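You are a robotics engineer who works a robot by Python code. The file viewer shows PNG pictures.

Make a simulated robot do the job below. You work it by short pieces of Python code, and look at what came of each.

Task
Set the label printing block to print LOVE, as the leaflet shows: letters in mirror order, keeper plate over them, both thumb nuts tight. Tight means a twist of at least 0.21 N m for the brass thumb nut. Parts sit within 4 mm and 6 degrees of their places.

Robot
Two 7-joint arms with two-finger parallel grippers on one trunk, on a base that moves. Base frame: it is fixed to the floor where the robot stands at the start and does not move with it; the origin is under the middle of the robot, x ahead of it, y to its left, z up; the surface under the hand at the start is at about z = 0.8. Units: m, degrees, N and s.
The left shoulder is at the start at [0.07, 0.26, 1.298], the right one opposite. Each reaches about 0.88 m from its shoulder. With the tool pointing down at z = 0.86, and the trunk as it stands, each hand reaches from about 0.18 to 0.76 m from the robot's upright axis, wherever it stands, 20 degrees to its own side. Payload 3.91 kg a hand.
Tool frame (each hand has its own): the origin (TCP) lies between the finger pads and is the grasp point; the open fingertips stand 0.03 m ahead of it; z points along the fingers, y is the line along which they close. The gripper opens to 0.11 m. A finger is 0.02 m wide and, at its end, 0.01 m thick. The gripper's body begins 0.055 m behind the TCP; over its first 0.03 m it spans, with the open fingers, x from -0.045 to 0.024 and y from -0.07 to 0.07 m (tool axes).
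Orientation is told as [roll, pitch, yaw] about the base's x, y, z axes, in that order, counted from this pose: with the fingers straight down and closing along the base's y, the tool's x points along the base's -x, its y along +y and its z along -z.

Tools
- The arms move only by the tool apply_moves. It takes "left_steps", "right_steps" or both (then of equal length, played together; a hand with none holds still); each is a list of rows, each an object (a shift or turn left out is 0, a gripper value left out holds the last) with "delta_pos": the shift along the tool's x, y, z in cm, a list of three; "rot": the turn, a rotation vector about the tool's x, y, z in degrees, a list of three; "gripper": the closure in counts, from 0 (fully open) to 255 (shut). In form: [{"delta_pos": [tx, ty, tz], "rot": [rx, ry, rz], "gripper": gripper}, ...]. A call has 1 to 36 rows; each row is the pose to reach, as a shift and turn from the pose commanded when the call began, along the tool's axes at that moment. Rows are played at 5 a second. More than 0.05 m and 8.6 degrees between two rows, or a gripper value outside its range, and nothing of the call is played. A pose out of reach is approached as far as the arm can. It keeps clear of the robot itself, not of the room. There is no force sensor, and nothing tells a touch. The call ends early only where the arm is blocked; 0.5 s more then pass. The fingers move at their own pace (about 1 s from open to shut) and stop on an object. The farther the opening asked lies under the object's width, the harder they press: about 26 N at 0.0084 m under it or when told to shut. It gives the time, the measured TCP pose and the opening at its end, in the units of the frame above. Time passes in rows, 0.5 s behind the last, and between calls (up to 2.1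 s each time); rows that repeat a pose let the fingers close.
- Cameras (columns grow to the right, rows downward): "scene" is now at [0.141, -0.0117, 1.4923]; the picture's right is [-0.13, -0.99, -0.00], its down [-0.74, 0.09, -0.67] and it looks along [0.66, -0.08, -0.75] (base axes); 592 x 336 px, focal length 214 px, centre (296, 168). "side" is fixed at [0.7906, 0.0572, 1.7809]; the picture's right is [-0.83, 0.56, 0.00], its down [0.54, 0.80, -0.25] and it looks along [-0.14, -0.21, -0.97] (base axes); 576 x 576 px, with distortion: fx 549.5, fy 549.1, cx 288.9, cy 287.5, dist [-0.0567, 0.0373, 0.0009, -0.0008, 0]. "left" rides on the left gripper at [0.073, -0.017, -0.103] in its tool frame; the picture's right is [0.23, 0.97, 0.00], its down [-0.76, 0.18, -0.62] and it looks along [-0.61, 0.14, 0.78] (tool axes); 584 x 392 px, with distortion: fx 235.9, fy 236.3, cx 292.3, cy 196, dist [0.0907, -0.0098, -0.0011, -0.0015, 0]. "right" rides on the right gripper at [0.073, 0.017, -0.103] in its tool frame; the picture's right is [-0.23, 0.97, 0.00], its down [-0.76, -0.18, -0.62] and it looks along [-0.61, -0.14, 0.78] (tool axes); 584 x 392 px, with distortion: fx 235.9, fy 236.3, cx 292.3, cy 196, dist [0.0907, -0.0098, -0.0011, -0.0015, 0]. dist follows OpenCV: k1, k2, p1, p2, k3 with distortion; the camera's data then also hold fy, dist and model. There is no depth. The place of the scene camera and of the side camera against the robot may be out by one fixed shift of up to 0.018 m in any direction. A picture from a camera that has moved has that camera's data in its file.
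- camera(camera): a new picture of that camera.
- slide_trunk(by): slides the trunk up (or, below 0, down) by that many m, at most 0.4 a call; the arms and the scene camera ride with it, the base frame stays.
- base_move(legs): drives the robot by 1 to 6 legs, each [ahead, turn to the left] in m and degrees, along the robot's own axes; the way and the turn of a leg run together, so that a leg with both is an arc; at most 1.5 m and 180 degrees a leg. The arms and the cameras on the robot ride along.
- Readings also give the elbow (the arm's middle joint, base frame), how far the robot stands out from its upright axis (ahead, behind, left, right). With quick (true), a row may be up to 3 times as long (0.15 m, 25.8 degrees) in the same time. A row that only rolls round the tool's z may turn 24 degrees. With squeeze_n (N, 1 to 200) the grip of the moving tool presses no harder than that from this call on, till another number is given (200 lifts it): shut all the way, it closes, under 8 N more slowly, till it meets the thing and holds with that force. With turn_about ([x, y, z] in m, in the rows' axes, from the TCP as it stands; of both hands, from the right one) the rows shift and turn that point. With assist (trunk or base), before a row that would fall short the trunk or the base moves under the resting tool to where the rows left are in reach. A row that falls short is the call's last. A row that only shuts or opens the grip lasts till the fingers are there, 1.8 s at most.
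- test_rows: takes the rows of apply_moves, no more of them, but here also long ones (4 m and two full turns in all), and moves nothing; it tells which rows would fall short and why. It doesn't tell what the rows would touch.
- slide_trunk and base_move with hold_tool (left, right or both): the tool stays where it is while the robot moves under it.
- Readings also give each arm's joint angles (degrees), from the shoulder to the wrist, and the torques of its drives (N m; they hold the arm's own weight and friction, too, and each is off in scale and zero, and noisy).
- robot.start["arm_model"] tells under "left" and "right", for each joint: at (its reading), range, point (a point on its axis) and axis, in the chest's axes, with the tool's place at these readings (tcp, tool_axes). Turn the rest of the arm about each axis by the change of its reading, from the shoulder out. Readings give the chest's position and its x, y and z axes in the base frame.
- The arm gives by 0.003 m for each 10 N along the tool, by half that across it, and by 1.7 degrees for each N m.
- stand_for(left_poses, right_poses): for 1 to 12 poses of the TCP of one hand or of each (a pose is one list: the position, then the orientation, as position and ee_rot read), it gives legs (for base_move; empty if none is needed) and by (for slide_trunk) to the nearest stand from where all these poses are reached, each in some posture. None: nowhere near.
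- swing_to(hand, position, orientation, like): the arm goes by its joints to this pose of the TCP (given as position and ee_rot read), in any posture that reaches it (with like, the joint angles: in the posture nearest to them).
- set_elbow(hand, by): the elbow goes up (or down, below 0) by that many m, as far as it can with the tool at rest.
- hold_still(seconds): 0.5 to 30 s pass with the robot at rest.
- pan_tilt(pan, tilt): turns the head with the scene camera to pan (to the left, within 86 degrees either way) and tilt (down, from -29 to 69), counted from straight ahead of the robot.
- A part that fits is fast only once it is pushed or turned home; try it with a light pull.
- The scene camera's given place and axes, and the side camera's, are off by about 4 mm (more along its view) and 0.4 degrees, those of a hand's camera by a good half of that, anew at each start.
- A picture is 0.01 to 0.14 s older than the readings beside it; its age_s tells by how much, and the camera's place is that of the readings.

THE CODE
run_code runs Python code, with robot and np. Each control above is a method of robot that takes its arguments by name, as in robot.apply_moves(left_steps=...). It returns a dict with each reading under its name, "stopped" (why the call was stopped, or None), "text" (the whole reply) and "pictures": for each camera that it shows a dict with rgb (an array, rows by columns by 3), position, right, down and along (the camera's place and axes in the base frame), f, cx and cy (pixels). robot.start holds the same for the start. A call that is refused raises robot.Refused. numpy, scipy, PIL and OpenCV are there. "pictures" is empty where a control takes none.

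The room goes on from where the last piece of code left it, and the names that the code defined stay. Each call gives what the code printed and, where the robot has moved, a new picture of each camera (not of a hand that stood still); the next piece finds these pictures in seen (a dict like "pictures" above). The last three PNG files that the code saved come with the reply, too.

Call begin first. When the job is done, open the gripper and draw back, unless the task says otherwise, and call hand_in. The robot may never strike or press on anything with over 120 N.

Request:
begin()

```text
The code runs in /workdir/runs/start0.
time_s: 0.0
left_position: [0.5857, 0.1014, 1.1493]
left_ee_rot: [0.0, 0.0, -0.1]
left_finger_gap: 0.1101
left_joint angles: [110.5, 8.0, -105.1, 75.1, -83.6, 22.7, 155.7]
left_joint torques: [22.88, 1.35, 7.27, -1.77, -0.12, -0.02, -0.01]
left_elbow: [0.4301, 0.2834, 1.4212]
right_position: [0.3924, -0.312, 1.0457]
right_ee_rot: [0.1, 0.1, 0.2]
right_finger_gap: 0.1102
right_joint angles: [99.9, 51.5, -100.5, 134.5, -83.6, 2.6, 172.5]
right_joint torques: [13.65, -1.02, 8.19, -1.24, -0.02, 0.04, -0.04]
right_elbow: [0.3237, -0.5374, 1.3345]
trunk travel left (down, up): [-0.808, 0.132]
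robot x, y, heading: [-0.0011, 0.0003, -0.0]
stands out: [0.636, 0.284, 0.358, 0.608]
chest position: [-0.0003, 0.0003, 1.2971]
chest axes: [[1.0, 0.0, -0.0002], [0.0, 1.0, 0.0001], [0.0002, -0.0001, 1.0]]
head pan, tilt: [-7.2, 48.2]
at 0 s; pictures: scene, right, left, side
```

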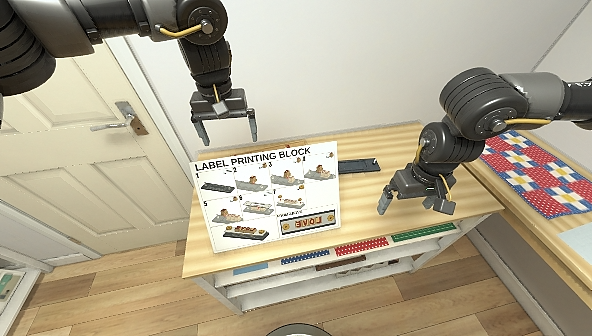

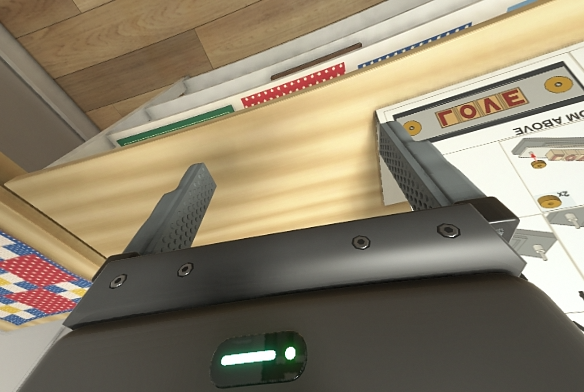

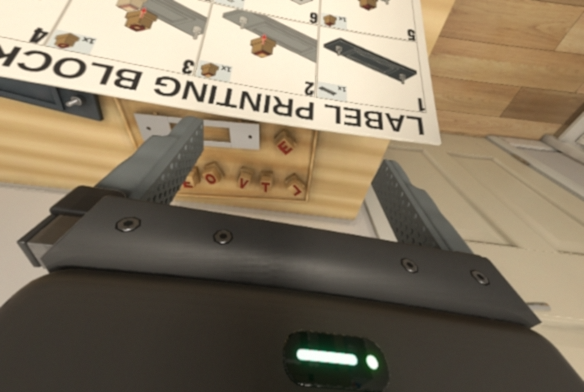

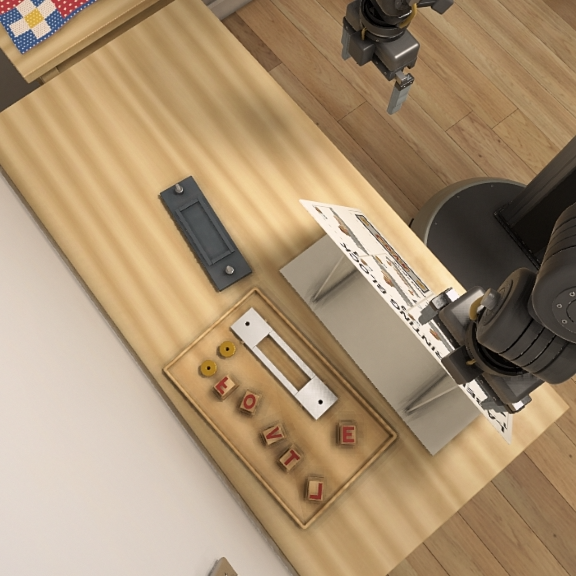

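```python
import cv2, json
from PIL import Image
print(robot.start.keys())
print(robot.start['text'][:3000])
print(robot.start['arm_model'])
P=robot.start['pictures']
for k in P: print(k,{a:b for a,b in P[k].items() if a!='rgb'})
def crop(p,box,s=4,name='c.png'):
    im=Image.fromarray(p['rgb'] if isinstance(p,dict) else p).crop(box)
    im=im.resize((int(im.width*s),int(im.height*s)),Image.BICUBIC); im.save(name)
crop(P['scene'],(180,130,400,270),5,'a.png')
crop(P['side'],(140,160,420,540),3,'b.png')
```

```text
dict_keys(['stopped', 'text', 'time_s', 'left_position', 'left_ee_rot', 'left_finger_gap', 'left_joint angles', 'left_joint torques', 'left_elbow', 'right_position', 'right_ee_rot', 'right_finger_gap', 'right_joint angles', 'right_joint torques', 'right_elbow', 'trunk travel left (down, up)', 'robot x, y, heading', 'stands out', 'chest position', 'chest axes', 'head pan, tilt', 'pictures', 'arm_model'])
time_s: 0.0
left_position: [0.5857, 0.1014, 1.1493]
left_ee_rot: [0.0, 0.0, -0.1]
left_finger_gap: 0.1101
left_joint angles: [110.5, 8.0, -105.1, 75.1, -83.6, 22.7, 155.7]
left_joint torques: [22.88, 1.35, 7.27, -1.77, -0.12, -0.02, -0.01]
left_elbow: [0.4301, 0.2834, 1.4212]
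right_position: [0.3924, -0.312, 1.0457]
right_ee_rot: [0.1, 0.1, 0.2]
right_finger_gap: 0.1102
right_joint angles: [99.9, 51.5, -100.5, 134.5, -83.6, 2.6, 172.5]
right_joint torques: [13.65, -1.02, 8.19, -1.24, -0.02, 0.04, -0.04]
right_elbow: [0.3237, -0.5374, 1.3345]
trunk travel left (down, up): [-0.808, 0.132]
robot x, y, heading: [-0.0011, 0.0003, -0.0]
stands out: [0.636, 0.284, 0.358, 0.608]
chest position: [-0.0003, 0.0003, 1.2971]
chest axes: [[1.0, 0.0, -0.0002], [0.0, 1.0, 0.0001], [0.0002, -0.0001, 1.0]]
head pan, tilt: [-7.2, 48.2]
{'left': {'at': [110.51, 7.98, -105.15, 75.11, -83.65, 22.71, 155.68], 'range': [[-66.0, 170.0], [-23.0, 147.0], [-147.0, 147.0], [2.0, 144.0], [-84.0, 84.0], [-115.0, 115.0], [-172.0, 172.0]], 'point': [[0.0698, 0.188, 0.0001], [0.0698, 0.2603, 0.0001], [0.175, 0.2761, 0.0395], [0.4274, 0.2833, 0.1253], [0.5575, 0.0889, 0.1136], [0.5848, 0.1012, 0.0421], [0.5848, 0.1012, -0.0129]], 'axis': [[0.0, -1.0, 0.0001], [-0.3505, 0.0001, 0.9366], [-0.9275, -0.1389, -0.3471], [0.3043, 0.2587, -0.9168], [-0.8405, -0.3799, -0.3862], [-0.4118, 0.9113, -0.0003], [-0.0002, 0.0002, 1.0]], 'slides': [False, False, False, False, False, False, False], 'tcp': [0.5849, 0.1012, -0.1479], 'tool_axes': [[-1.0, 0.0001, -0.0002], [0.0001, 1.0, -0.0002], [0.0002, -0.0002, -1.0]]}, 'right': {'at': [99.93, 51.45, -100.52, 134.47, -83.65, 2.62, 172.46], 'range': [[-66.0, 170.0], [-23.0, 147.0], [-147.0, 147.0], [2.0, 144.0], [-84.0, 84.0], [-115.0, 115.0], [-172.0, 172.0]], 'point': [[0.0698, -0.1876, 0.0001], [0.0698, -0.26, 0.0001], [0.1394, -0.3488, 0.0123], [0.3265, -0.5369, 0.0394], [0.3881, -0.3123, 0.0154], [0.3915, -0.3126, -0.062], [0.3914, -0.3125, -0.117]], 'axis': [[0.0, -1.0, 0.0001], [0.1726, -0.0001, -0.985], [0.6138, -0.7821, 0.1077], [-0.0291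, 0.1139, 0.9931], [0.9907, -0.1289, 0.0438], [0.129, 0.9916, 0.0014], [-0.0017, 0.0017, -1.0]], 'slides': [False, False, False, False, False, False, False], 'tcp': [0.3911, -0.3123, -0.252], 'tool_axes': [[-1.0, -0.0023, 0.0017], [-0.0023, 1.0, 0.0017], [-0.0017, 0.0017, -1.0]]}}
scene {'position': array([ 0.141 , -0.0117,  1.4923]), 'right': array([-1.253e-01, -9.921e-01, -1.000e-04]), 'down': array([-0.7394,  0.0934, -0.6668]), 'along': array([ 0.6616, -0.0835, -0.7452]), 'f': 214.0, 'cx': 296.0, 'cy': 168.0, 'age_s': 0.033}
right {'position': array([ 0.3188, -0.2961,  1.148 ]), 'right': array([2.253e-01, 9.743e-01, 9.000e-04]), 'down': array([ 0.763 , -0.177 ,  0.6217]), 'along': array([ 0.6059, -0.1394, -0.7833]), 'f': 235.9, 'cx': 292.3, 'cy': 196.0, 'fy': 236.3, 'dist': array([ 0.0907, -0.0098, -0.0011, -0.0015,  0.    ]), 'model': 'radial', 'age_s': 0.054}
left {'position': array([0.5133, 0.0822, 1.2529]), 'right': array([-2.263e-01,  9.741e-01, -2.000e-04]), 'down': array([0.7612, 0.1769, 0.624 ]), 'along': array([ 0.6078,  0.1409, -0.7815]), 'f': 235.9, 'cx': 292.3, 'cy': 196.0, 'fy': 236.3, 'dist': array([ 0.0907, -0.0098, -0.0011, -0.0015,  0.    ]), 'model': 'radial', 'age_s': 0.046}
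side {'position': array([0.7906, 0.0572, 1.7809]), 'right': array([-0.8292,  0.5589,  0.    ]), 'down': array([ 0.5414,  0.8033, -0.2482]), 'along': array([-0.1387, -0.2058, -0.9687]), 'f': 549.5, 'cx': 288.9, 'cy': 287.5, 'fy': 549.1, 'dist': array([-0.0567,  0.0373,  0.0009, -0.0008,  0.    ]), 'model': 'radial', 'age_s': 0.047}
at 0 s; pictures: a.png, b.png
```

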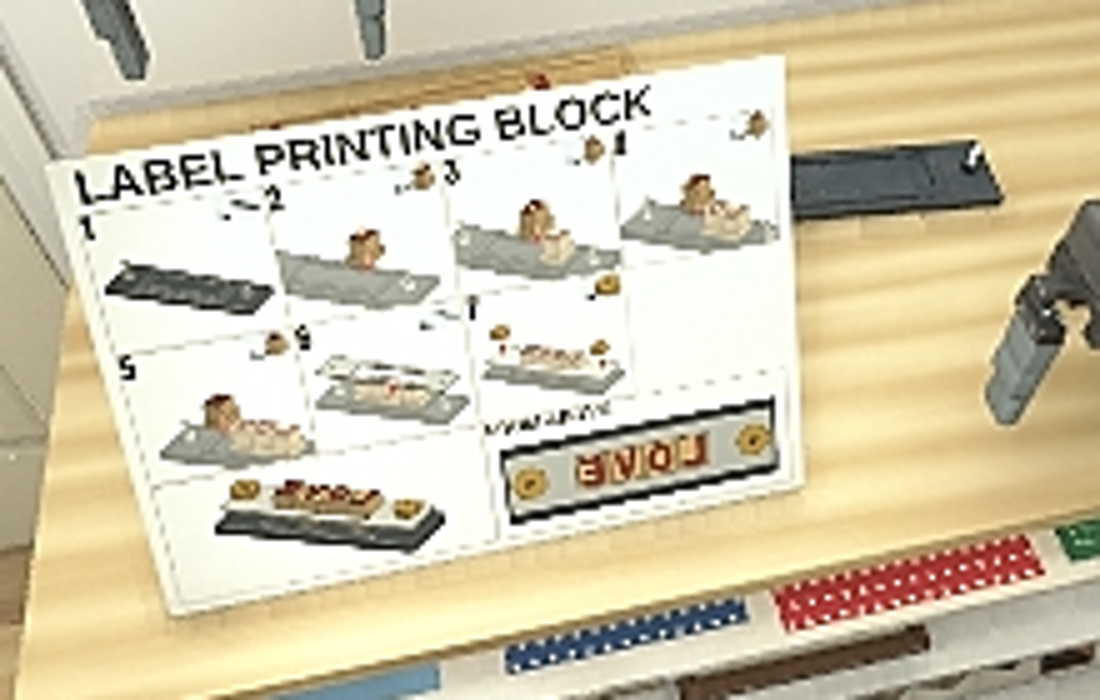

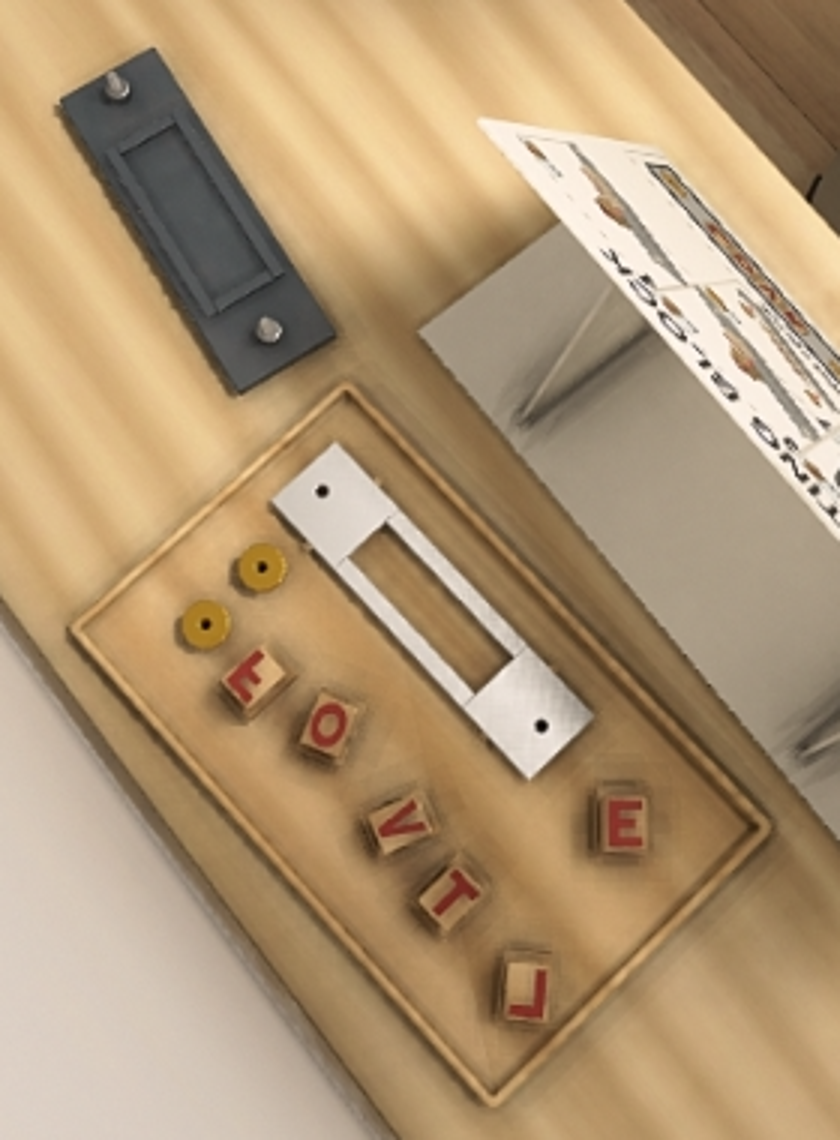

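```python
from scipy.spatial.transform import Rotation as Rot
np.set_printoptions(precision=4,suppress=True,linewidth=150)
def Kd(p):
    K=np.array([[p['f'],0,p['cx']],[0,p.get('fy',p['f']),p['cy']],[0,0,1.]])
    return K,np.array(p.get('dist',np.zeros(5)),float)
def camR(p):
    M=np.array([p['right'],p['down'],p['along']],float).T
    U,_,Vt=np.linalg.svd(M); return U@Vt
def ray(p,uv):
    K,d=Kd(p)
    n=cv2.undistortPointsIter(np.array([[uv]],float),K,d,None,None,(3,50,1e-10))[0,0]
    v=camR(p)@np.array([n[0],n[1],1]); return np.array(p['position'],float),v/np.linalg.norm(v)
def atz(p,uv,z):
    o,v=ray(p,uv); return o+v*(z-o[2])/v[2]
def proj(p,X):
    K,d=Kd(p); X=np.atleast_2d(X)
    Xc=(X-np.array(p['position']))@camR(p)
    return cv2.projectPoints(Xc.astype(float),np.zeros(3),np.zeros(3),K,d)[0][:,0]
def tri(obs):
    A=np.zeros((3,3));b=np.zeros(3)
    for p,uv in obs:
        o,v=ray(p,uv);M=np.eye(3)-np.outer(v,v);A+=M;b+=M@o
    X=np.linalg.solve(A,b)
    return X,[np.round(proj(p,X)[0]-uv,1) for p,uv in obs]
S=P['side'];C=P['scene'];L=P['left']
def sb(x,y): return (140+x/3,160+y/3)
def sa(x,y): return (180+x/5,130+y/5)
print('leaflet TR',tri([(S,sb(480,120)),(C,sa(783,57))]))
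print('leaflet TL',tri([(S,(511,444)),(C,sa(48,162)),(L,(440,144))]))
print('leaflet BR',tri([(S,sb(660,150)),(C,sa(805,484))]))
print('block corner',tri([(S,sb(153,47)),(C,sa(1002,200))]))
print('stud',tri([(S,sb(113,78)),(C,sa(972,150))]))
print('E',tri([(S,sb(625,824)),(L,(285,147))]))
print('L',tri([(S,sb(527,992)),(L,(296,187))]))
for n,uv in dict(stud1=(118,88),stud2=(268,330),nut1=(262,568),nut2=(205,624),F=(248,680),O=(330,726),V=(400,823),T=(450,900),L=(527,992),E=(625,824),h1=(322,491),h2=(541,726),t1=(345,385),t2=(72,630),t3=(493,1105),t4=(772,826),foot=(420,332)).items():
    print(n,atz(S,sb(*uv),0.82))
print('table',atz(S,(568,407),0.8),atz(S,(190,0),0.8),atz(S,(0,165),0.8),atz(S,(300,576),0.8),atz(S,(385,576),0.8))
```

```text
leaflet TR (array([ 0.6054, -0.1909,  1.0704]), [array([-0.4, -0.8]), array([-0.4,  0.1])])
leaflet TL (array([0.5736, 0.2266, 1.0687]), [array([-4.5, -1.7]), array([-0.4,  0. ]), array([ 6.8, -1.2])])
leaflet BR (array([ 0.456 , -0.2023,  0.8147]), [array([-1. , -1.7]), array([-1.1,  0.2])])
block corner (array([ 0.6843, -0.4367,  0.8175]), [array([-0.1, -0.2]), array([-0.1,  0. ])])
stud (array([ 0.719 , -0.4171,  0.8454]), [array([0.2, 0.4]), array([ 0.2, -0.1])])
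E (array([0.7159, 0.1181, 0.85  ]), [array([-1.1, -1.5]), array([1.5, 0.3])])
L (array([0.8105, 0.1621, 0.8367]), [array([-1. , -1.3]), array([1.2, 0.2])])
stud1 [ 0.7178 -0.423   0.82  ]
stud2 [ 0.7245 -0.2349  0.82  ]
nut1 [ 0.8053 -0.1144  0.82  ]
nut2 [ 0.8504 -0.1053  0.82  ]
F [ 0.8469 -0.0641  0.82  ]
O [ 0.8219 -0.0159  0.82  ]
V [0.8185 0.0515 0.82  ]
T [0.8185 0.102  0.82  ]
L [0.8106 0.1666 0.82  ]
E [0.7134 0.1232 0.82  ]
h1 [ 0.7513 -0.1332  0.82  ]
h2 [0.7217 0.0517 0.82  ]
t1 [ 0.7046 -0.1799  0.82  ]
t2 [ 0.9166 -0.1455  0.82  ]
t3 [0.8594 0.2046 0.82  ]
t4 [0.6451 0.1709 0.82  ]
foot [ 0.6487 -0.1822  0.82  ]
table [0.3623 0.306  0.8   ] [ 0.4678 -0.8044  0.8   ] [ 0.9848 -0.6801  0.8   ] [0.9082 0.2647 0.8   ] [0.7926 0.3432 0.8   ]
at 0 s; pictures: none, as the robot has not moved
```

```python
R0=np.diag([-1.,1,-1])
def eR(e): return Rot.from_euler('xyz',e,degrees=True).as_matrix()@R0
def Re(R): return Rot.from_matrix(R@R0).as_euler('xyz',degrees=True)
st={k:v for k,v in robot.start.items()}
def upd(r):
    for k,v in r.items():
        if k!='pictures': st[k]=v
    if r.get('stopped'): print('STOPPED:',r['stopped'])
    return r
def meas(h): return np.array(st[h+'_position'],float),eR(st[h+'_ee_rot'])
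cmd={h:meas(h) for h in('left','right')}
def resync(*hs):
    for h in hs or ('left','right'): cmd[h]=meas(h)
def row(h,p,R,g=None,base=None):
    p0,Rc=base or cmd[h]
    d={'delta_pos':(Rc.T@(np.array(p)-p0)*100).tolist(),'rot':np.degrees(Rot.from_matrix(Rc.T@R).as_rotvec()).tolist()}
    if g is not None: d['gripper']=int(g)
    return d
def path(p0,Ra,p1,Rb,v=0.025,w=7.):
    rv=Rot.from_matrix(Ra.T@Rb).as_rotvec()
    n=max(1,int(np.ceil(max(np.linalg.norm(p1-p0)/v,np.degrees(np.linalg.norm(rv))/w)-1e-6)))
    return [(p0+(p1-p0)*(i/n),Ra@Rot.from_rotvec(rv*i/n).as_matrix()) for i in range(1,n+1)]
def show(h):
    print(h,'t',st['time_s'],'p',st[h+'_position'],'e',st[h+'_ee_rot'],'gap',st[h+'_finger_gap'],'q',st[h+'_joint angles'],'elb',st[h+'_elbow'],'err mm',np.round((meas(h)[0]-cmd[h][0])*1000,1))
def play(h,poses,g=None,quiet=False,**kw):
    r=None
    for i in range(0,len(poses),36):
        ch=poses[i:i+36]
        r=upd(robot.apply_moves(**{h+'_steps':[row(h,p,R,g) for p,R in ch]},**kw))
        if r.get('stopped'):
            print(r['text'][:600]); resync(h); show(h); raise RuntimeError('stopped')
        cmd[h]=ch[-1]
    if not quiet: show(h)
    return r
def go(h,p=None,e=None,g=None,v=0.025,w=7.,R=None,hold=0,quiet=False,**kw):
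    p=cmd[h][0] if p is None else np.array(p,float)
    if R is None: R=cmd[h][1] if e is None else eR(e)
    ps=path(*cmd[h],p,R,v,w)
    return play(h,ps+[ps[-1]]*hold,g,quiet,**kw)
def test(h,wps):
    r=robot.test_rows(**{h+'_steps':[row(h,np.array(p,float),eR(e)) for p,e in wps]}); print(r['text']); return r
AM=robot.start['arm_model']
def fk(h,q):
    m=AM[h];R=np.eye(3);t=np.zeros(3);pts=[];axs=[]
    for i in range(7):
        a=np.array(m['axis'][i]);a=a/np.linalg.norm(a);c=np.array(m['point'][i])
        pts.append(R@c+t);axs.append(R@a)
        Ri=Rot.from_rotvec(a*np.radians(q[i]-m['at'][i])).as_matrix()
        t=R@(c-Ri@c)+t;R=R@Ri
    return R@np.array(m['tcp'])+t,R@np.array(m['tool_axes']).T,np.array(pts),np.array(axs)
print(fk('right',[0]*7))
test('right',[((0.36,-0.2,1.08),(0,-15,0)),((0.37,-0.09,1.04),(0,-25,0)),((0.36,0.05,1.04),(0,-25,20))])
```

```text
(array([ 0.07  , -0.2603, -0.8778]), array([[-1.    ,  0.    ,  0.0002],
       [ 0.    ,  1.    , -0.0002],
       [-0.0002, -0.0002, -1.    ]]), array([[ 0.0698, -0.1876,  0.0001],
       [ 0.0698, -0.26  ,  0.0001],
       [ 0.0698, -0.2601, -0.1134],
       [ 0.101 , -0.2602, -0.3782],
       [ 0.07  , -0.2602, -0.6103],
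       [ 0.07  , -0.2602, -0.6878],
       [ 0.07  , -0.2602, -0.7428]]), array([[ 0.    , -1.    ,  0.0001],
       [-1.    , -0.    , -0.0002],
       [ 0.0002, -0.0002, -1.    ],
       [-0.    , -1.    ,  0.0001],
       [-1.    ,  0.    , -0.0002],
       [-0.0001, -1.    ,  0.0001],
       [ 0.0002, -0.0002, -1.    ]]))
right hand would fall short: row 1, 2, 3 (row 1: joint 5, 7 at its end (1 is at the shoulder); short by 0.122 m and 15.0 degrees; another posture of the arm reaches the last pose; with assist the robot looks for a place from which the rows are in reach)
at 0 s; pictures: scene, side
```

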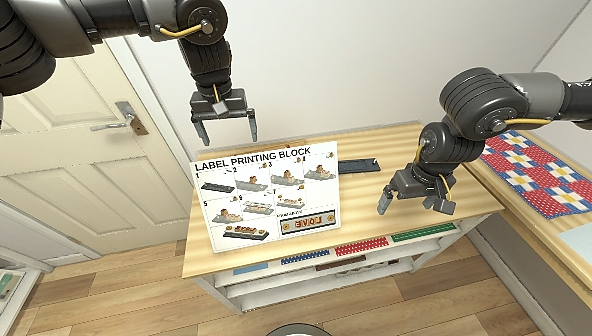

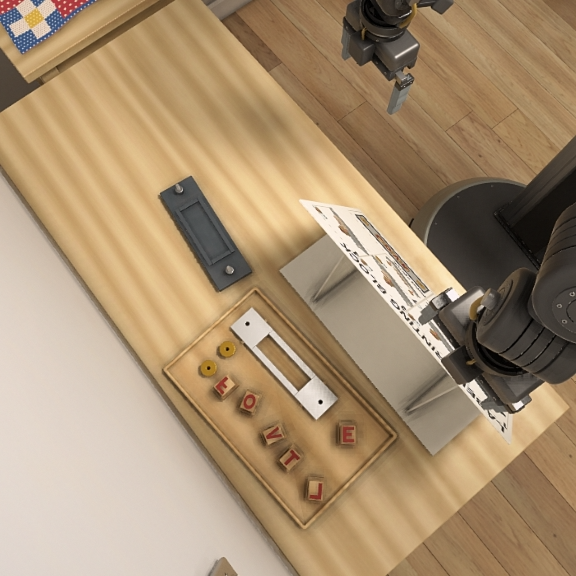

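```python
from scipy.optimize import least_squares
def chest():
    return np.array(st['chest position'],float),np.array(st['chest axes'],float).T
def mkchest(x,y,hd,z): return np.array([x,y,z]),Rot.from_euler('z',hd,degrees=True).as_matrix()
def ik(h,p,R,ch=None,q0=None,marg=3,wq=1e-4):
    c,Rc=ch or chest(); pl=Rc.T@(np.array(p)-c); Rl=Rc.T@R
    rg=np.array(AM[h]['range']);lo=rg[:,0]+marg;hi=rg[:,1]-marg
    q0=np.clip(np.array(q0 if q0 is not None else st[h+'_joint angles'],float),lo+.01,hi-.01)
    def f(q):
        t,Rt,_,_=fk(h,q); return np.r_[(t-pl),0.3*Rot.from_matrix(Rt@Rl.T).as_rotvec(),wq*np.radians(q-q0)]
    def J(q):
        t,Rt,pts,ax=fk(h,q); return np.vstack([np.cross(ax,t-pts).T,0.3*ax.T,wq*np.eye(7)])*np.pi/180
    s=least_squares(f,q0,J,bounds=(lo,hi),max_nfev=60)
    t,Rt,pts,_=fk(h,s.x)
    return s.x,np.linalg.norm(s.fun[:6]),pts@Rc.T+c
def iks(h,p,e,ch=None,n=12,seed=0):
    rg=np.array(AM[h]['range']);rs=np.random.RandomState(seed);out=[]
    for i in range(n):
        q,er,pts=ik(h,p,eR(e),ch,None if i==0 else rs.uniform(rg[:,0],rg[:,1]))
        if er<1e-3: out.append((q,pts))
    return out
import time;t=time.time()
for p,e in [((0.37,-0.09,1.04),(0,-25,0)),((0.37,-0.09,1.04),(0,-25,25)),((0.36,-0.09,1.04),(0,0,30)),((0.36,-0.09,1.04),(0,-15,30))]:
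    print(p,e)
    for q,pts in iks('right',p,e,n=6): print('  ',np.round(q),pts[3],pts[4])
print(time.time()-t)
```

```text
(0.37, -0.09, 1.04) (0, -25, 0)
(0.37, -0.09, 1.04) (0, -25, 25)
(0.36, -0.09, 1.04) (0, 0, 30)
(0.36, -0.09, 1.04) (0, -15, 30)
1.3809480667114258
at 0 s; pictures: none, as the robot has not moved
```

```python
def iks(h,p,e,ch=None,n=12,seed=0,marg=0.5,tol=1e-3):
    rg=np.array(AM[h]['range']);rs=np.random.RandomState(seed);out=[]
    for i in range(n):
        q,er,pts=ik(h,p,eR(e),ch,None if i==0 else rs.uniform(rg[:,0],rg[:,1]),marg=marg)
        if er<tol: out.append((q,pts))
    return out
for p,e in [((0.3924, -0.312, 1.0457),(0,0,0)),((0.37,-0.09,1.04),(0,-25,25)),((0.36,-0.09,1.04),(0,0,30)),((0.36,-0.09,1.0),(0,0,30)),((0.40,-0.1,1.04),(0,-35,30)),((0.40,-0.1,1.04),(0,-45,30))]:
    print(p,e)
    for q,pts in iks('right',p,e,n=10): print('  ',np.round(q),pts[3],pts[4])
```

```text
(0.3924, -0.312, 1.0457) (0, 0, 0)
   [124. -20. 140. 134.  43.   2. 170.] [ 0.3823 -0.1493  1.4817] [ 0.3901 -0.3116  1.3131]
   [122. -22. 135. 134.  48.   2. 170.] [ 0.3853 -0.1353  1.4672] [ 0.39   -0.3116  1.3131]
(0.37, -0.09, 1.04) (0, -25, 25)
(0.36, -0.09, 1.04) (0, 0, 30)
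(0.36, -0.09, 1.0) (0, 0, 30)
(0.4, -0.1, 1.04) (0, -35, 30)
(0.4, -0.1, 1.04) (0, -45, 30)
at 0 s; pictures: none, as the robot has not moved
```

```python
def fkv(h,Q):
    m=AM[h];N=len(Q);R=np.tile(np.eye(3),(N,1,1));t=np.zeros((N,3));pts=[];axs=[]
    for i in range(7):
        a=np.array(m['axis'][i]);a=a/np.linalg.norm(a);c=np.array(m['point'][i])
        pts.append(R@c+t);axs.append(R@a)
        th=np.radians(Q[:,i]-m['at'][i]);Kx=np.array([[0,-a[2],a[1]],[a[2],0,-a[0]],[-a[1],a[0],0]])
        Ri=np.eye(3)+np.sin(th)[:,None,None]*Kx+(1-np.cos(th))[:,None,None]*(Kx@Kx)
        t=np.einsum('nij,nj->ni',R,c-Ri@c)+t;R=R@Ri
    return R@np.array(m['tcp'])+t,R@np.array(m['tool_axes']).T,np.stack(pts,1),np.stack(axs,1)
def ikv(h,p,R,ch=None,n=200,Q0=None,marg=0.5,it=60,seed=0):
    c,Rc=ch or chest(); pl=Rc.T@(np.array(p)-c); Rl=Rc.T@R
    rg=np.array(AM[h]['range']);lo=rg[:,0]+marg;hi=rg[:,1]-marg
    Q=np.random.RandomState(seed).uniform(lo,hi,(n,7)) if Q0 is None else np.clip(np.array(Q0,float),lo,hi)
    for k in range(it):
        t,Rt,pts,ax=fkv(h,Q)
        E=np.c_[pl-t,0.3*Rot.from_matrix(Rl@Rt.transpose(0,2,1)).as_rotvec()]
        J=np.concatenate([np.cross(ax,t[:,None]-pts),0.3*ax],2).transpose(0,2,1)
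        lam=1e-5+0.1*(E**2).sum(1)
        act=np.ones_like(Q)
        for _ in range(2):
            Ja=J*act[:,None,:]
            dq=np.einsum('nji,nj->ni',Ja,np.linalg.solve(Ja@Ja.transpose(0,2,1)+lam[:,None,None]*np.eye(6),E[...,None])[...,0])
            act=act*~(((Q<=lo+1e-6)&(dq<0))|((Q>=hi-1e-6)&(dq>0)))
        Q=np.clip(Q+np.clip(np.degrees(dq),-25,25),lo,hi)
    er=np.linalg.norm(E,axis=1)
    return Q,er,pts@Rc.T+c
def iks(h,p,e,ch=None,k=4,**kw):
    Q,er,pts=ikv(h,p,eR(e),ch,**kw);ok=np.where(er<1e-3)[0]
    print(p,e,'n',len(ok),'best',er.min().round(4))
    ok=ok[np.argsort(Q[ok,2])]
    for i in ok[np.unique(np.linspace(0,len(ok)-1,k).astype(int))] if len(ok) else []: print('   ',np.round(Q[i]),pts[i,3].round(2),pts[i,4].round(2))
t=time.time()
for p,e in [((0.3924, -0.312, 1.0457),(0,0,0)),((0.37,-0.09,1.04),(0,-25,25)),((0.36,0.05,1.04),(0,-25,20)),((0.36,-0.09,1.04),(0,0,30)),((0.36,-0.09,1.0),(0,0,30)),((0.40,-0.1,1.04),(0,-35,30)),((0.40,-0.1,1.04),(0,-45,30))]:
    iks('right',p,e)
print(time.time()-t)
```

```text
(0.3924, -0.312, 1.0457) (0, 0, 0) n 43 best 0.0
    [-49. 146.  26. 134. -41.   2. 172.] [ 0.33 -0.46  1.49] [ 0.39 -0.31  1.31]
    [122. -22. 135. 134.  48.   2. 170.] [ 0.39 -0.14  1.47] [ 0.39 -0.31  1.31]
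    [124. -20. 139. 134.  43.   2. 170.] [ 0.38 -0.15  1.48] [ 0.39 -0.31  1.31]
    [128. -16. 146. 134.  35.   2. 170.] [ 0.38 -0.17  1.5 ] [ 0.39 -0.31  1.31]
(0.37, -0.09, 1.04) (0, -25, 25) n 0 best 0.0044
(0.36, 0.05, 1.04) (0, -25, 20) n 20 best 0.0
    [ 121.  -22. -119.  127.  -55.  -19. -145.] [ 0.37 -0.09  1.46] [0.27 0.03 1.29]
    [ 119.  -21. -116.  127.  -59.  -19. -146.] [ 0.38 -0.1   1.45] [0.27 0.03 1.29]
    [ 104.  -16. -104.  126.  -81.  -21. -147.] [ 0.42 -0.13  1.38] [0.27 0.03 1.29]
    [ 102.  -16. -103.  126.  -83.  -21. -147.] [ 0.42 -0.13  1.37] [0.27 0.03 1.29]
(0.36, -0.09, 1.04) (0, 0, 30) n 0 best 0.0214
(0.36, -0.09, 1.0) (0, 0, 30) n 0 best 0.0151
(0.4, -0.1, 1.04) (0, -35, 30) n 0 best 0.009
(0.4, -0.1, 1.04) (0, -45, 30) n 0 best 0.018
2.881385087966919
at 0 s; pictures: none, as the robot has not moved
```

```python
r=upd(robot.slide_trunk(by=0.12)); resync(); show('left'); show('right'); print(st['chest position'])
for p,e in [((0.37,-0.09,1.04),(0,-25,25)),((0.37,-0.09,1.04),(0,-25,0)),((0.37,-0.09,1.04),(0,-15,20)),((0.37,0.06,1.04),(0,-25,20))]:
    iks('right',p,e,k=3)
test('right',[((0.39,-0.3,1.1),(0,0,25)),((0.37,-0.09,1.04),(0,-25,25)),((0.36,0.05,1.04),(0,-25,20))])
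```

```text
left t 2.1 p [0.586, 0.1006, 1.2685] e [0.0, 0.1, -0.1] gap 0.1101 q [110.4, 8.0, -105.2, 75.1, -83.6, 22.6, 155.7] elb [0.4283, 0.2798, 1.5446] err mm [0. 0. 0.]
right t 2.1 p [0.3909, -0.3126, 1.1642] e [0.1, 0.2, 0.3] gap 0.1102 q [99.8, 51.4, -100.6, 134.5, -83.6, 2.5, 172.4] elb [0.3245, -0.5391, 1.4554] err mm [0. 0. 0.]
[0.0011, -0.0006, 1.418]
(0.37, -0.09, 1.04) (0, -25, 25) n 70 best 0.0
    [ 102.  -10. -146.  133.  -40.  -50. -168.] [ 0.44 -0.18  1.47] [ 0.32 -0.1   1.28]
    [  28.   24.  -79.  133.   48. -105.   12.] [ 0.24 -0.39  1.1 ] [ 0.25 -0.16  1.16]
    [ -10.  -22.   -3.  133.  -43. -105.    9.] [ 0.04 -0.11  1.07] [ 0.25 -0.16  1.16]
(0.37, -0.09, 1.04) (0, -25, 0) n 78 best 0.0
    [ 103.  -22. -146.  131.  -53.  -40. -124.] [ 0.41 -0.1   1.47] [ 0.29 -0.05  1.28]
    [  36.   23.  -88.  131.   34. -112.   56.] [ 0.29 -0.38  1.13] [ 0.27 -0.15  1.17]
    [  -7.  -22.   -4.  131.  -69. -113.   59.] [ 0.06 -0.11  1.07] [ 0.27 -0.15  1.17]
(0.37, -0.09, 1.04) (0, -15, 20) n 19 best 0.0
    [ 106.  -10. -146.  130.  -34.  -33. -168.] [ 0.43 -0.18  1.5 ] [ 0.34 -0.09  1.3 ]
    [  87.    7. -118.  129.  -72.  -34. -170.] [ 0.45 -0.28  1.38] [ 0.34 -0.09  1.3 ]
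    [  80.   10. -108.  129.  -83.  -35. -170.] [ 0.44 -0.3   1.34] [ 0.35 -0.09  1.3 ]
(0.37, 0.06, 1.04) (0, -25, 20) n 73 best 0.0
    [  95.  -22. -126.  113.  -63.  -33. -155.] [ 0.41 -0.09  1.43] [0.29 0.05 1.29]
    [  25.    2.  -73.  116.   15. -107.   41.] [ 0.24 -0.24  1.08] [ 0.27 -0.03  1.17]
    [   1.  -22.  -26.  113.  -71. -113.   68.] [ 0.11 -0.1   1.07] [ 0.31 -0.03  1.17]
right hand would fall short: row 2, 3 (row 2: joint 3, 7 at its end (1 is at the shoulder); short by 0.067 m and 8.0 degrees; another posture of the arm reaches the last pose; with assist the robot looks for a place from which the rows are in reach)
at 2 s; pictures: scene, right, left, side
```

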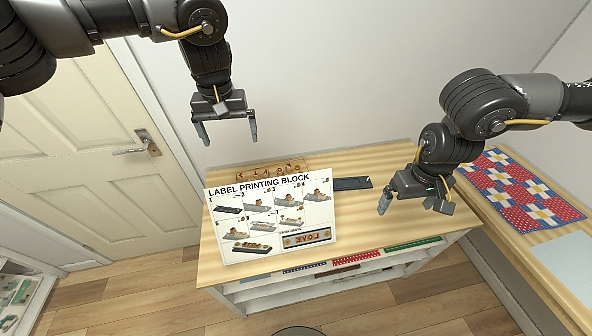

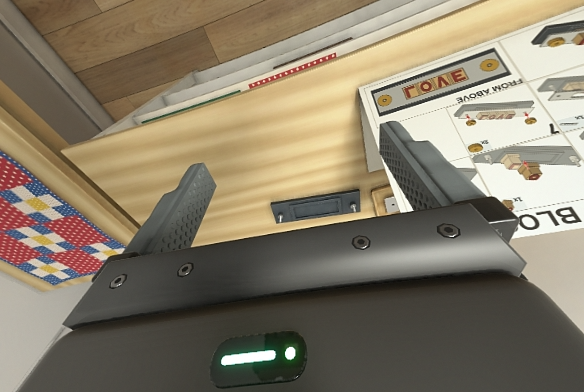

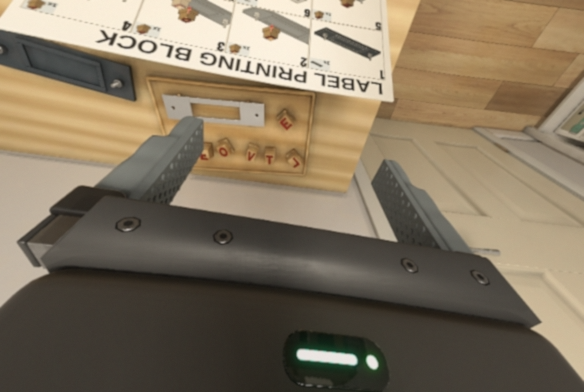

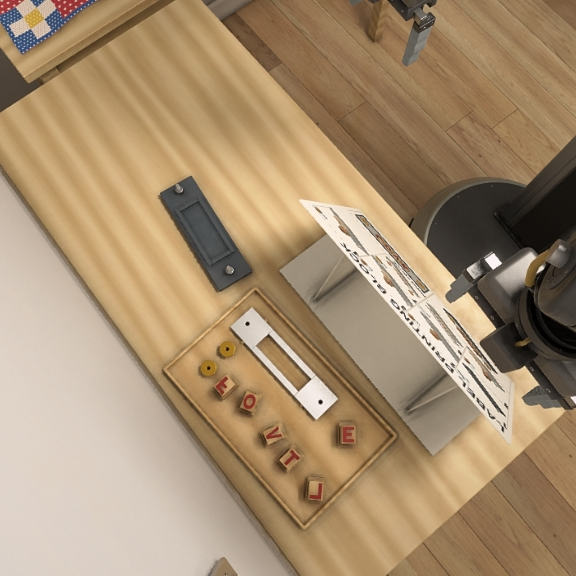

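```python
r=test('right',[((0.39,-0.3,1.12),(0,0,40)),((0.40,-0.12,1.02),(0,-15,55))])
if 'fall short' not in r['text'] :
    go('right',(0.39,-0.3,1.12),(0,0,40),v=0.04,w=8)
    r=go('right',(0.40,-0.12,1.02),(0,-15,55),v=0.04,w=8)
    p=robot.camera(camera='right')['pictures']['right']
    Image.fromarray(p['rgb'][::-1,::-1]).resize((1168,784),Image.BICUBIC).save('a.png')
```

```text
every row is in reach
right t 3.6 p [0.3918, -0.301, 1.1224] e [-0.1, 0.1, 39.8] gap 0.1102 q [104.3, 46.1, -118.2, 132.5, -70.3, -4.5, 133.5] elb [0.3436, -0.5139, 1.4667] err mm [ 1.8 -1.   2.4]
right t 5.4 p [0.4019, -0.1201, 1.0215] e [0.1, -15.2, 54.9] gap 0.1102 q [83.8, 24.3, -115.5, 122.9, -55.8, -29.2, 125.9] elb [0.4222, -0.3893, 1.3651] err mm [ 1.9 -0.1  1.5]
at 5 s; pictures: scene, right, side, a.png
```

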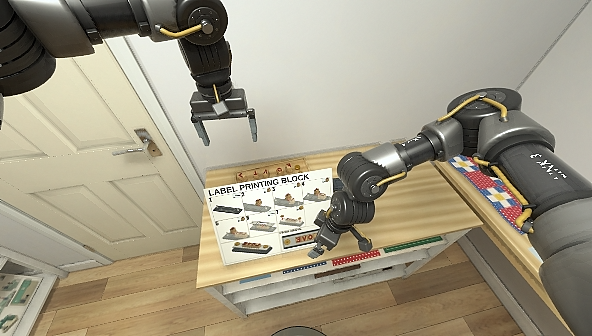

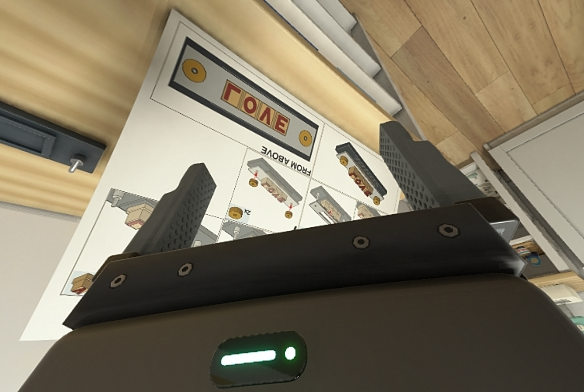

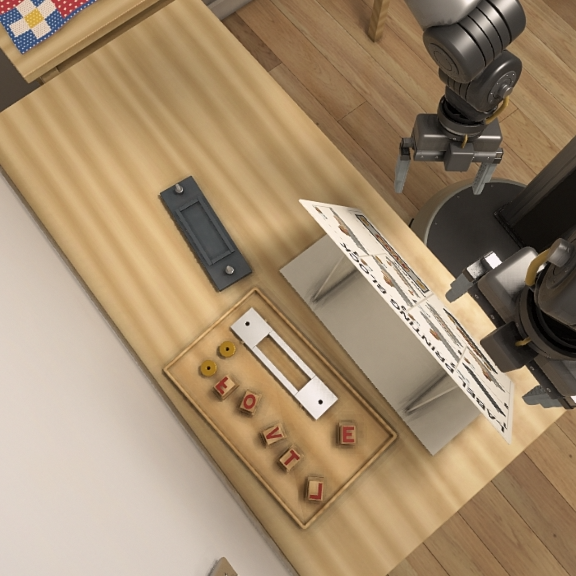

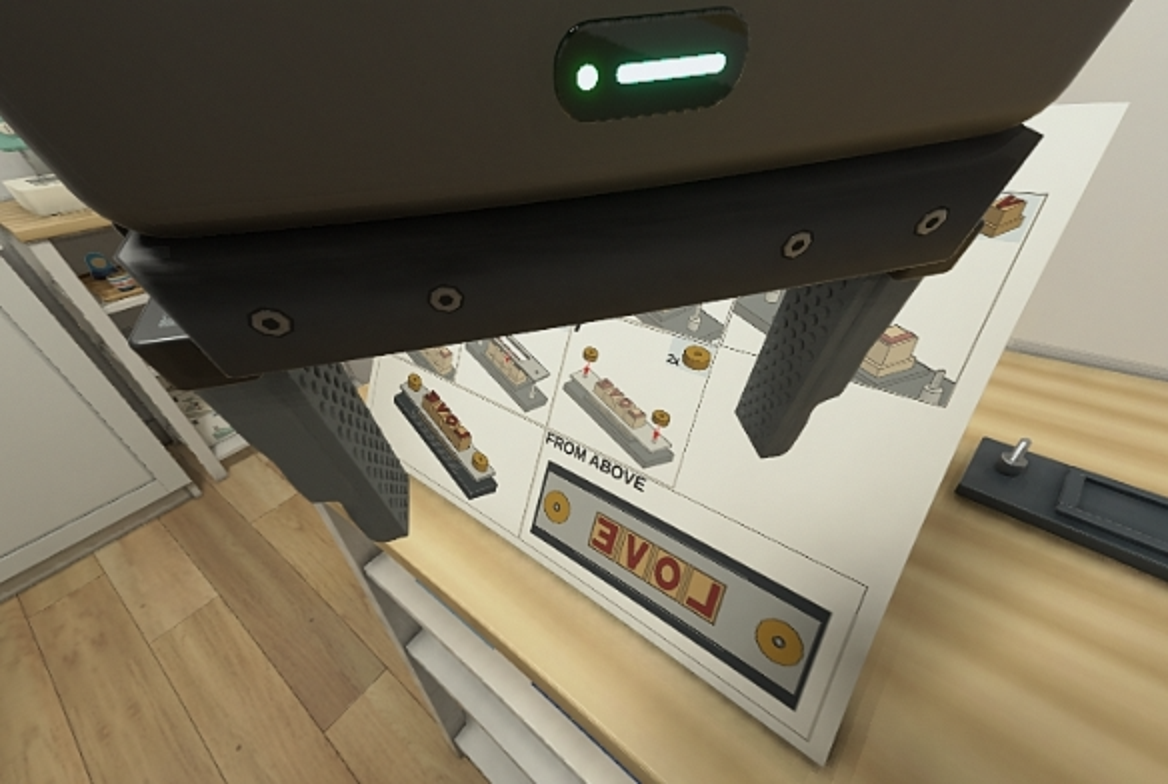

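```python
def snap(c): return robot.camera(camera=c)['pictures'][c]
def ortho(p,o,ex,ey,W,H,res):
    # o: top-left corner; ex, ey unit axes of the picture
    u,v=np.meshgrid(np.arange(W),np.arange(H))
    X=np.array(o)+res*(u.reshape(-1,1)*np.array(ex)+v.reshape(-1,1)*np.array(ey))
    Xc=(X-np.array(p['position']))@camR(p);K,d=Kd(p)
    x=Xc[:,0]/Xc[:,2];y=Xc[:,1]/Xc[:,2];r2=x*x+y*y;k=1+d[0]*r2+d[1]*r2*r2
    xd=x*k+2*d[2]*x*y+d[3]*(r2+2*x*x);yd=y*k+d[2]*(r2+2*y*y)+2*d[3]*x*y
    mx=(K[0,0]*xd+K[0,2]);my=(K[1,1]*yd+K[1,2]);bad=(Xc[:,2]<=0)|(r2>4);mx[bad]=-10
    return cv2.remap(p['rgb'],mx.reshape(H,W).astype('f'),my.reshape(H,W).astype('f'),cv2.INTER_CUBIC)
TL=np.array([0.5736,0.2266,1.0687]);TR=np.array([0.6054,-0.1909,1.0704]);BR=np.array([0.456,-0.2023,0.8147])
lex=(TR-TL)/np.linalg.norm(TR-TL);ley=(BR-TR)/np.linalg.norm(BR-TR)
r=test('right',[((0.45,-0.10,1.07),(0,-35,35))])
if 'fall short' not in r['text'] :
    go('right',(0.45,-0.10,1.07),(0,-35,35),v=0.04,w=8)
    p=snap('right');Image.fromarray(ortho(p,TL,lex,ley,1300,920,0.00033)).save('a.png')
```

```text
every row is in reach
right t 6.7 p [0.4506, -0.0999, 1.0717] e [0.2, -35.2, 34.8] gap 0.1102 q [82.9, 27.8, -110.8, 127.8, -51.1, -49.5, 139.9] elb [0.4139, -0.4091, 1.3608] err mm [0.6 0.1 1.7]
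at 7 s; pictures: scene, right, side, a.png
```

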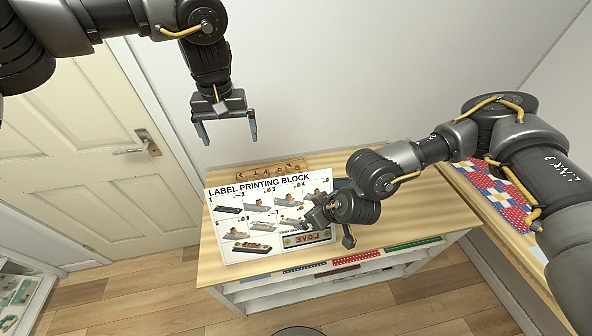

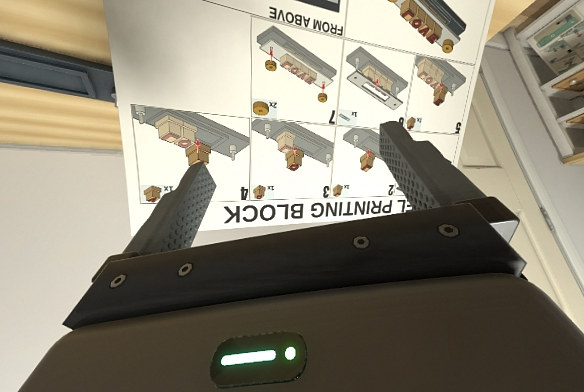

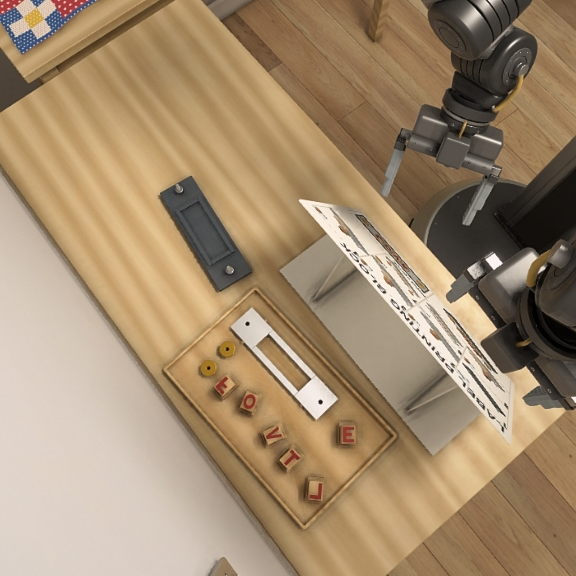

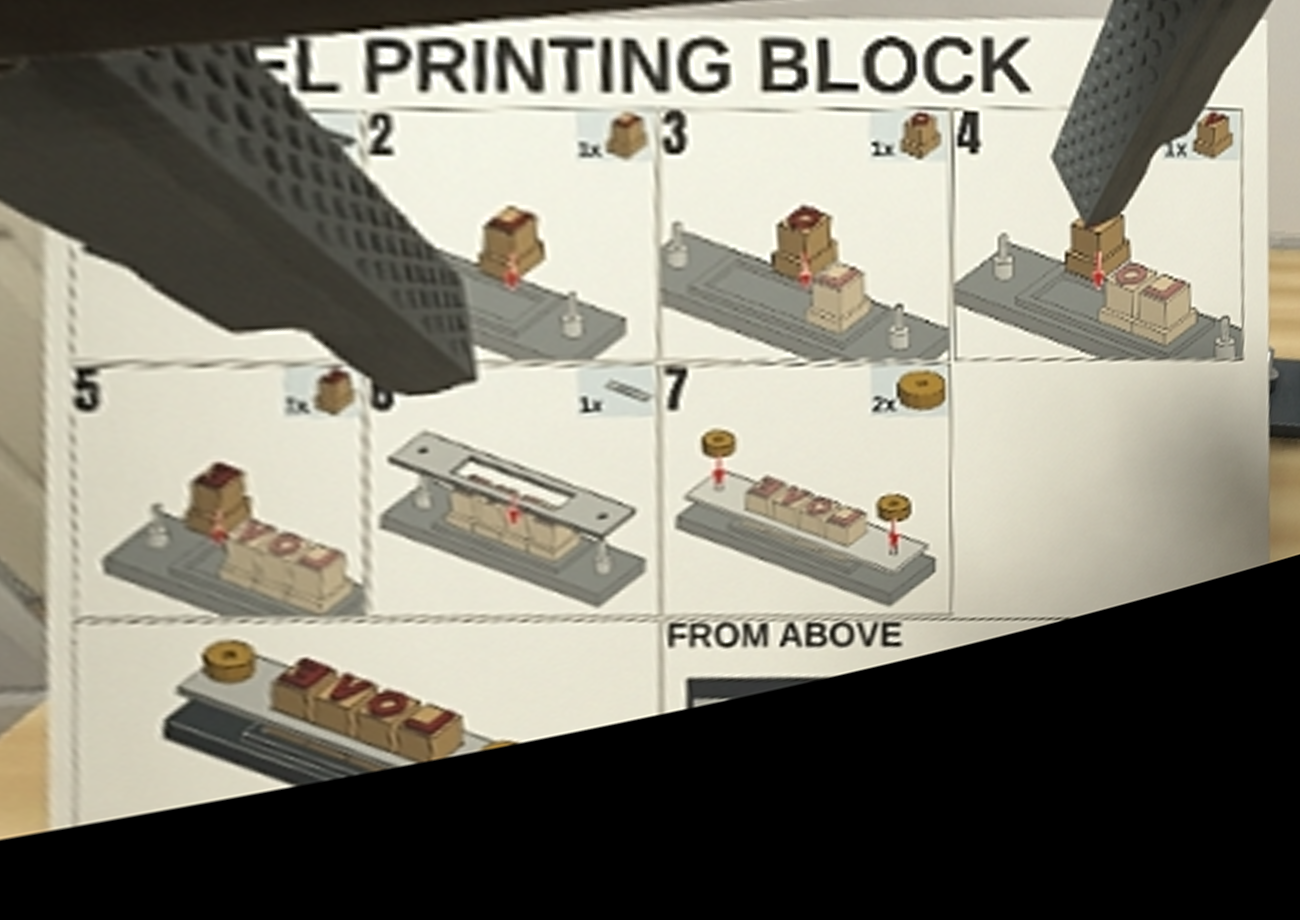

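```python
S=seen['side']
for uv in [(411,228),(425,203),(450,186),(480,179),(510,181)]: print([atz(S,uv,z)[:2] for z in(0.1,0.2,0.3)])
def segd(A,B,X):
    d=B-A;t=np.clip(((X-A)@d)/(d@d),0,1);return np.linalg.norm(A+t[:,None]*d-X,axis=1).min()
LE=np.array([TR+(TL-TR)*s for s in np.linspace(0,1,30)]+[TR+(BR-TR)*s for s in np.linspace(0,1,20)])
def clear(pts): return min(segd(pts[1],pts[3],LE)-0.075,segd(pts[3],pts[4],LE)-0.06,segd(pts[4],pts[6],LE)-0.055)
T={'L':((0.81,0.165,0.86),146),'V':((0.82,0.05,0.86),118),'E':((0.716,0.12,0.86),146),'pl':((0.736,-0.04,0.845),100),'n2':((0.85,-0.105,0.845),100),'s1':((0.718,-0.42,0.87),90),'s2':((0.7245,-0.235,0.87),90),'Lup':((0.81,0.165,0.95),146)}
for stand in [(0.07,0.03,45,1.32),(0.07,0.03,55,1.36)]:
    ch=mkchest(*stand);print(stand)
    for k,(p,y) in T.items():
        Q,er,pts=ikv('right',p,eR((0,0,y)),ch,n=60);ok=np.where(er<1e-3)[0]
        ok=ok[np.argsort(Q[ok,2])]
        print(k,len(ok),er.min().round(4))
        for i in ok[np.unique(np.linspace(0,len(ok)-1,3).astype(int))] if len(ok) else []: print('   ',np.round(Q[i]),pts[i,3].round(2),round(clear(pts[i]),3))
```

```text
[array([ 0.1076, -0.2436]), array([ 0.1482, -0.2257]), array([ 0.1888, -0.2078])]
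[array([ 0.0154, -0.2878]), array([ 0.0615, -0.2673]), array([ 0.1076, -0.2468])]
[array([-0.0923, -0.2897]), array([-0.0398, -0.269 ]), array([ 0.0128, -0.2484])]
[array([-0.1931, -0.2535]), array([-0.1346, -0.235 ]), array([-0.0761, -0.2165])]
[array([-0.2737, -0.1913]), array([-0.2104, -0.1765]), array([-0.1471, -0.1617])]
(0.07, 0.03, 45, 1.32)
L 44 0.0
    [  79.   29. -123.   44.  -55.   19.   13.] [0.65 0.02 1.24] 0.104
    [  38.   11.   17.   56.  -15.  -96. -105.] [0.54 0.02 1.05] -0.037
    [ 86.   8. 146.  51.  39.  27.  95.] [0.61 0.11 1.27] 0.111
V 41 0.0
    [  89.   41. -146.   65.  -36.   20.   52.] [ 0.68 -0.06  1.29] 0.138
    [ 39.  23.  33.  47. -81. -95. -31.] [ 0.59 -0.05  1.07] -0.064
    [ 89.  15. 146.  65.  36.  20. 106.] [0.64 0.07 1.29] 0.131
E 42 0.0
    [  82.   43. -120.   82.  -54.   -1.   30.] [ 0.68 -0.07  1.26] 0.08
    [  30.   -2.   44.   81.  -63. -114.  -79.] [0.45 0.04 1.  ] -0.002
    [ 93.  -1. 146.  86.  34.   7.  83.] [0.58 0.16 1.31] 0.075
pl 37 0.0
    [  92.   57. -146.   91.  -36.    0.   68.] [ 0.68 -0.17  1.3 ] 0.086
    [  26.    3.   64.   87.  -63. -114.  -56.] [ 0.46 -0.02  0.99] 0.013
    [ 92.  17. 146.  91.  33.   1. 107.] [0.65 0.06 1.31] 0.086
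n2 36 0.0
    [  85.   56. -145.   61.  -33.   22.   53.] [ 0.68 -0.16  1.27] 0.131
    [ 25.  23.  43.  64. -12. -98. -91.] [ 0.54 -0.11  1.02] -0.013
    [ 85.  32. 146.  59.  39.  20. 111.] [ 0.67 -0.04  1.27] 0.131
s1 44 0.0
    [ 100.  101. -144.   71.  -47.   12.   20.] [ 0.53 -0.4   1.29] 0.185
    [  10.   34.   98.   68.  -56. -108.  -88.] [ 0.5  -0.24  1.03] 0.003
    [108.  72. 143.  75.  21.  20.  67.] [ 0.63 -0.29  1.33] 0.171
s2 41 0.0
    [  99.   87. -144.   92.  -45.   -1.   49.] [ 0.6  -0.34  1.3 ] 0.073
    [  17.   13.   76.   94.  -35. -114.  -89.] [ 0.47 -0.11  0.98] -0.047
    [102.  47. 146.  94.  24.   4.  85.] [ 0.68 -0.14  1.35] 0.069
Lup 35 0.0
    [  90.   34. -120.   57.  -64.   16.   16.] [ 0.67 -0.01  1.3 ] 0.163
    [  46.    8.   34.   61.  -54. -114.  -80.] [0.55 0.05 1.08] -0.045
    [ 99.   5. 146.  66.  38.  29.  88.] [0.61 0.12 1.35] 0.175
(0.07, 0.03, 55, 1.36)
L 45 0.0
    [  83.   40. -146.   60.  -31.   21.   33.] [0.68 0.05 1.3 ] 0.141
    [ 42.  12.  27.  44.  70. -80. 171.] [0.55 0.1  1.11] -0.028
    [ 82.  17. 146.  58.  38.  19.  90.] [0.63 0.15 1.29] 0.131
V 38 0.0
    [  84.   55. -145.   69.  -31.   15.   51.] [ 0.7  -0.05  1.31] 0.152
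    [ 21.  18.  43.  71. -14. -98. -95.] [ 0.52 -0.02  1.04] -0.028
    [ 84.  27. 146.  68.  37.  13. 103.] [0.66 0.1  1.3 ] 0.146
E 42 0.0
    [  87.   49. -145.   88.  -33.   -0.   39.] [ 0.7  -0.01  1.32] 0.079
    [  17.    4.   43.   88.  -35. -106. -100.] [0.44 0.02 1.01] -0.012
    [ 88.  10. 146.  88.  34.  -1.  80.] [0.6  0.19 1.32] 0.079
pl 37 0.0
    [  84.   69. -146.   91.  -28.   -3.   66.] [ 0.69 -0.14  1.32] 0.089
    [  23.   10.   84.   81.  -83. -112.  -46.] [0.49 0.01 1.02] -0.005
    [ 84.  30. 146.  90.  36.  -5. 105.] [0.67 0.08 1.3 ] 0.091
n2 37 0.0
    [  76.   67. -146.   61.  -23.   21.   57.] [ 0.69 -0.13  1.3 ] 0.144
    [ 16.  27.  60.  61. -20. -93. -88.] [ 0.54 -0.09  1.05] -0.037
    [ 74.  43. 146.  56.  45.  13. 114.] [ 0.69 -0.02  1.26] 0.136
s1 40 0.0
    [ 117.  119. -146.   56.  -56.    6.    1.] [ 0.52 -0.37  1.26] 0.177
    [  -3.   35.   88.   59.   48.  -96. -171.] [ 0.51 -0.21  1.07] 0.004
    [ 29.  62. 146.  47.  74. -19. 116.] [ 0.63 -0.21  1.2 ] 0.064
s2 43 0.0
    [  87.   96. -146.   89.  -31.    1.   48.] [ 0.62 -0.3   1.34] 0.071
    [  18.   21.  107.   81.  -76. -114.  -68.] [ 0.52 -0.08  1.03] -0.042
    [135.  83. 146.  90. -11.   4.  60.] [ 0.65 -0.25  1.36] 0.069
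Lup 40 0.0
    [  97.   46. -145.   72.  -42.   18.   31.] [0.69 0.02 1.37] 0.175
    [  37.   13.   47.   70.  -53. -113.  -85.] [0.54 0.07 1.08] -0.041
    [ 98.  17. 146.  74.  33.  21.  81.] [0.63 0.16 1.38] 0.176
at 7 s; pictures: none, as the robot has not moved
```

```python
C=P['scene']
for uv in [(240,312),(412,271),(183,277),(504,207)]: print([atz(C,uv,z).round(3) for z in (0.0,0.1,0.8)])
print([atz(C,(298,324),z).round(3) for z in (0.2,0.25,0.3)])
r=test('right',[((0.40,-0.25,1.12),(0,-10,40)),((0.40,-0.42,1.2),(0,0,45))])
if 'fall short' not in r['text'] :
    go('right',(0.40,-0.25,1.12),(0,-10,40),v=0.04,w=8)
    go('right',(0.40,-0.42,1.2),(0,0,45),v=0.04,w=8)
print(st['stands out'])
crop(C,(170,200,520,336),3,'a.png')
```

```text
[array([0.387, 0.287, 0.   ]), array([0.371, 0.267, 0.1  ]), array([0.255, 0.127, 0.8  ])]
[array([ 0.474, -0.818,  0.   ]), array([ 0.452, -0.764,  0.1  ]), array([ 0.295, -0.386,  0.8  ])]
[array([0.624, 0.66 , 0.   ]), array([0.592, 0.615, 0.1  ]), array([0.365, 0.3  , 0.8  ])]
[array([ 0.838, -1.786,  0.   ]), array([ 0.792, -1.667,  0.1  ]), array([ 0.464, -0.835,  0.8  ])]
[array([ 0.268, -0.038,  0.2  ]), array([ 0.264, -0.037,  0.25 ]), array([ 0.259, -0.036,  0.3  ])]
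every row is in reach
right t 8.1 p [0.4, -0.2504, 1.1213] e [-0.1, -10.4, 39.9] gap 0.1102 q [101.8, 43.8, -115.5, 136.6, -65.0, -14.4, 138.7] elb [0.3602, -0.4991, 1.4602] err mm [ 0.  -0.4  1.3]
right t 9.6 p [0.3989, -0.4196, 1.1987] e [0.3, -0.6, 44.9] gap 0.1102 q [124.3, 64.1, -124.5, 126.1, -78.6, 9.9, 103.7] elb [0.2339, -0.5878, 1.5023] err mm [-1.1  0.4 -1.3]
[0.636, 0.284, 0.356, 0.668]
at 10 s; pictures: scene, right, side, a.png
```

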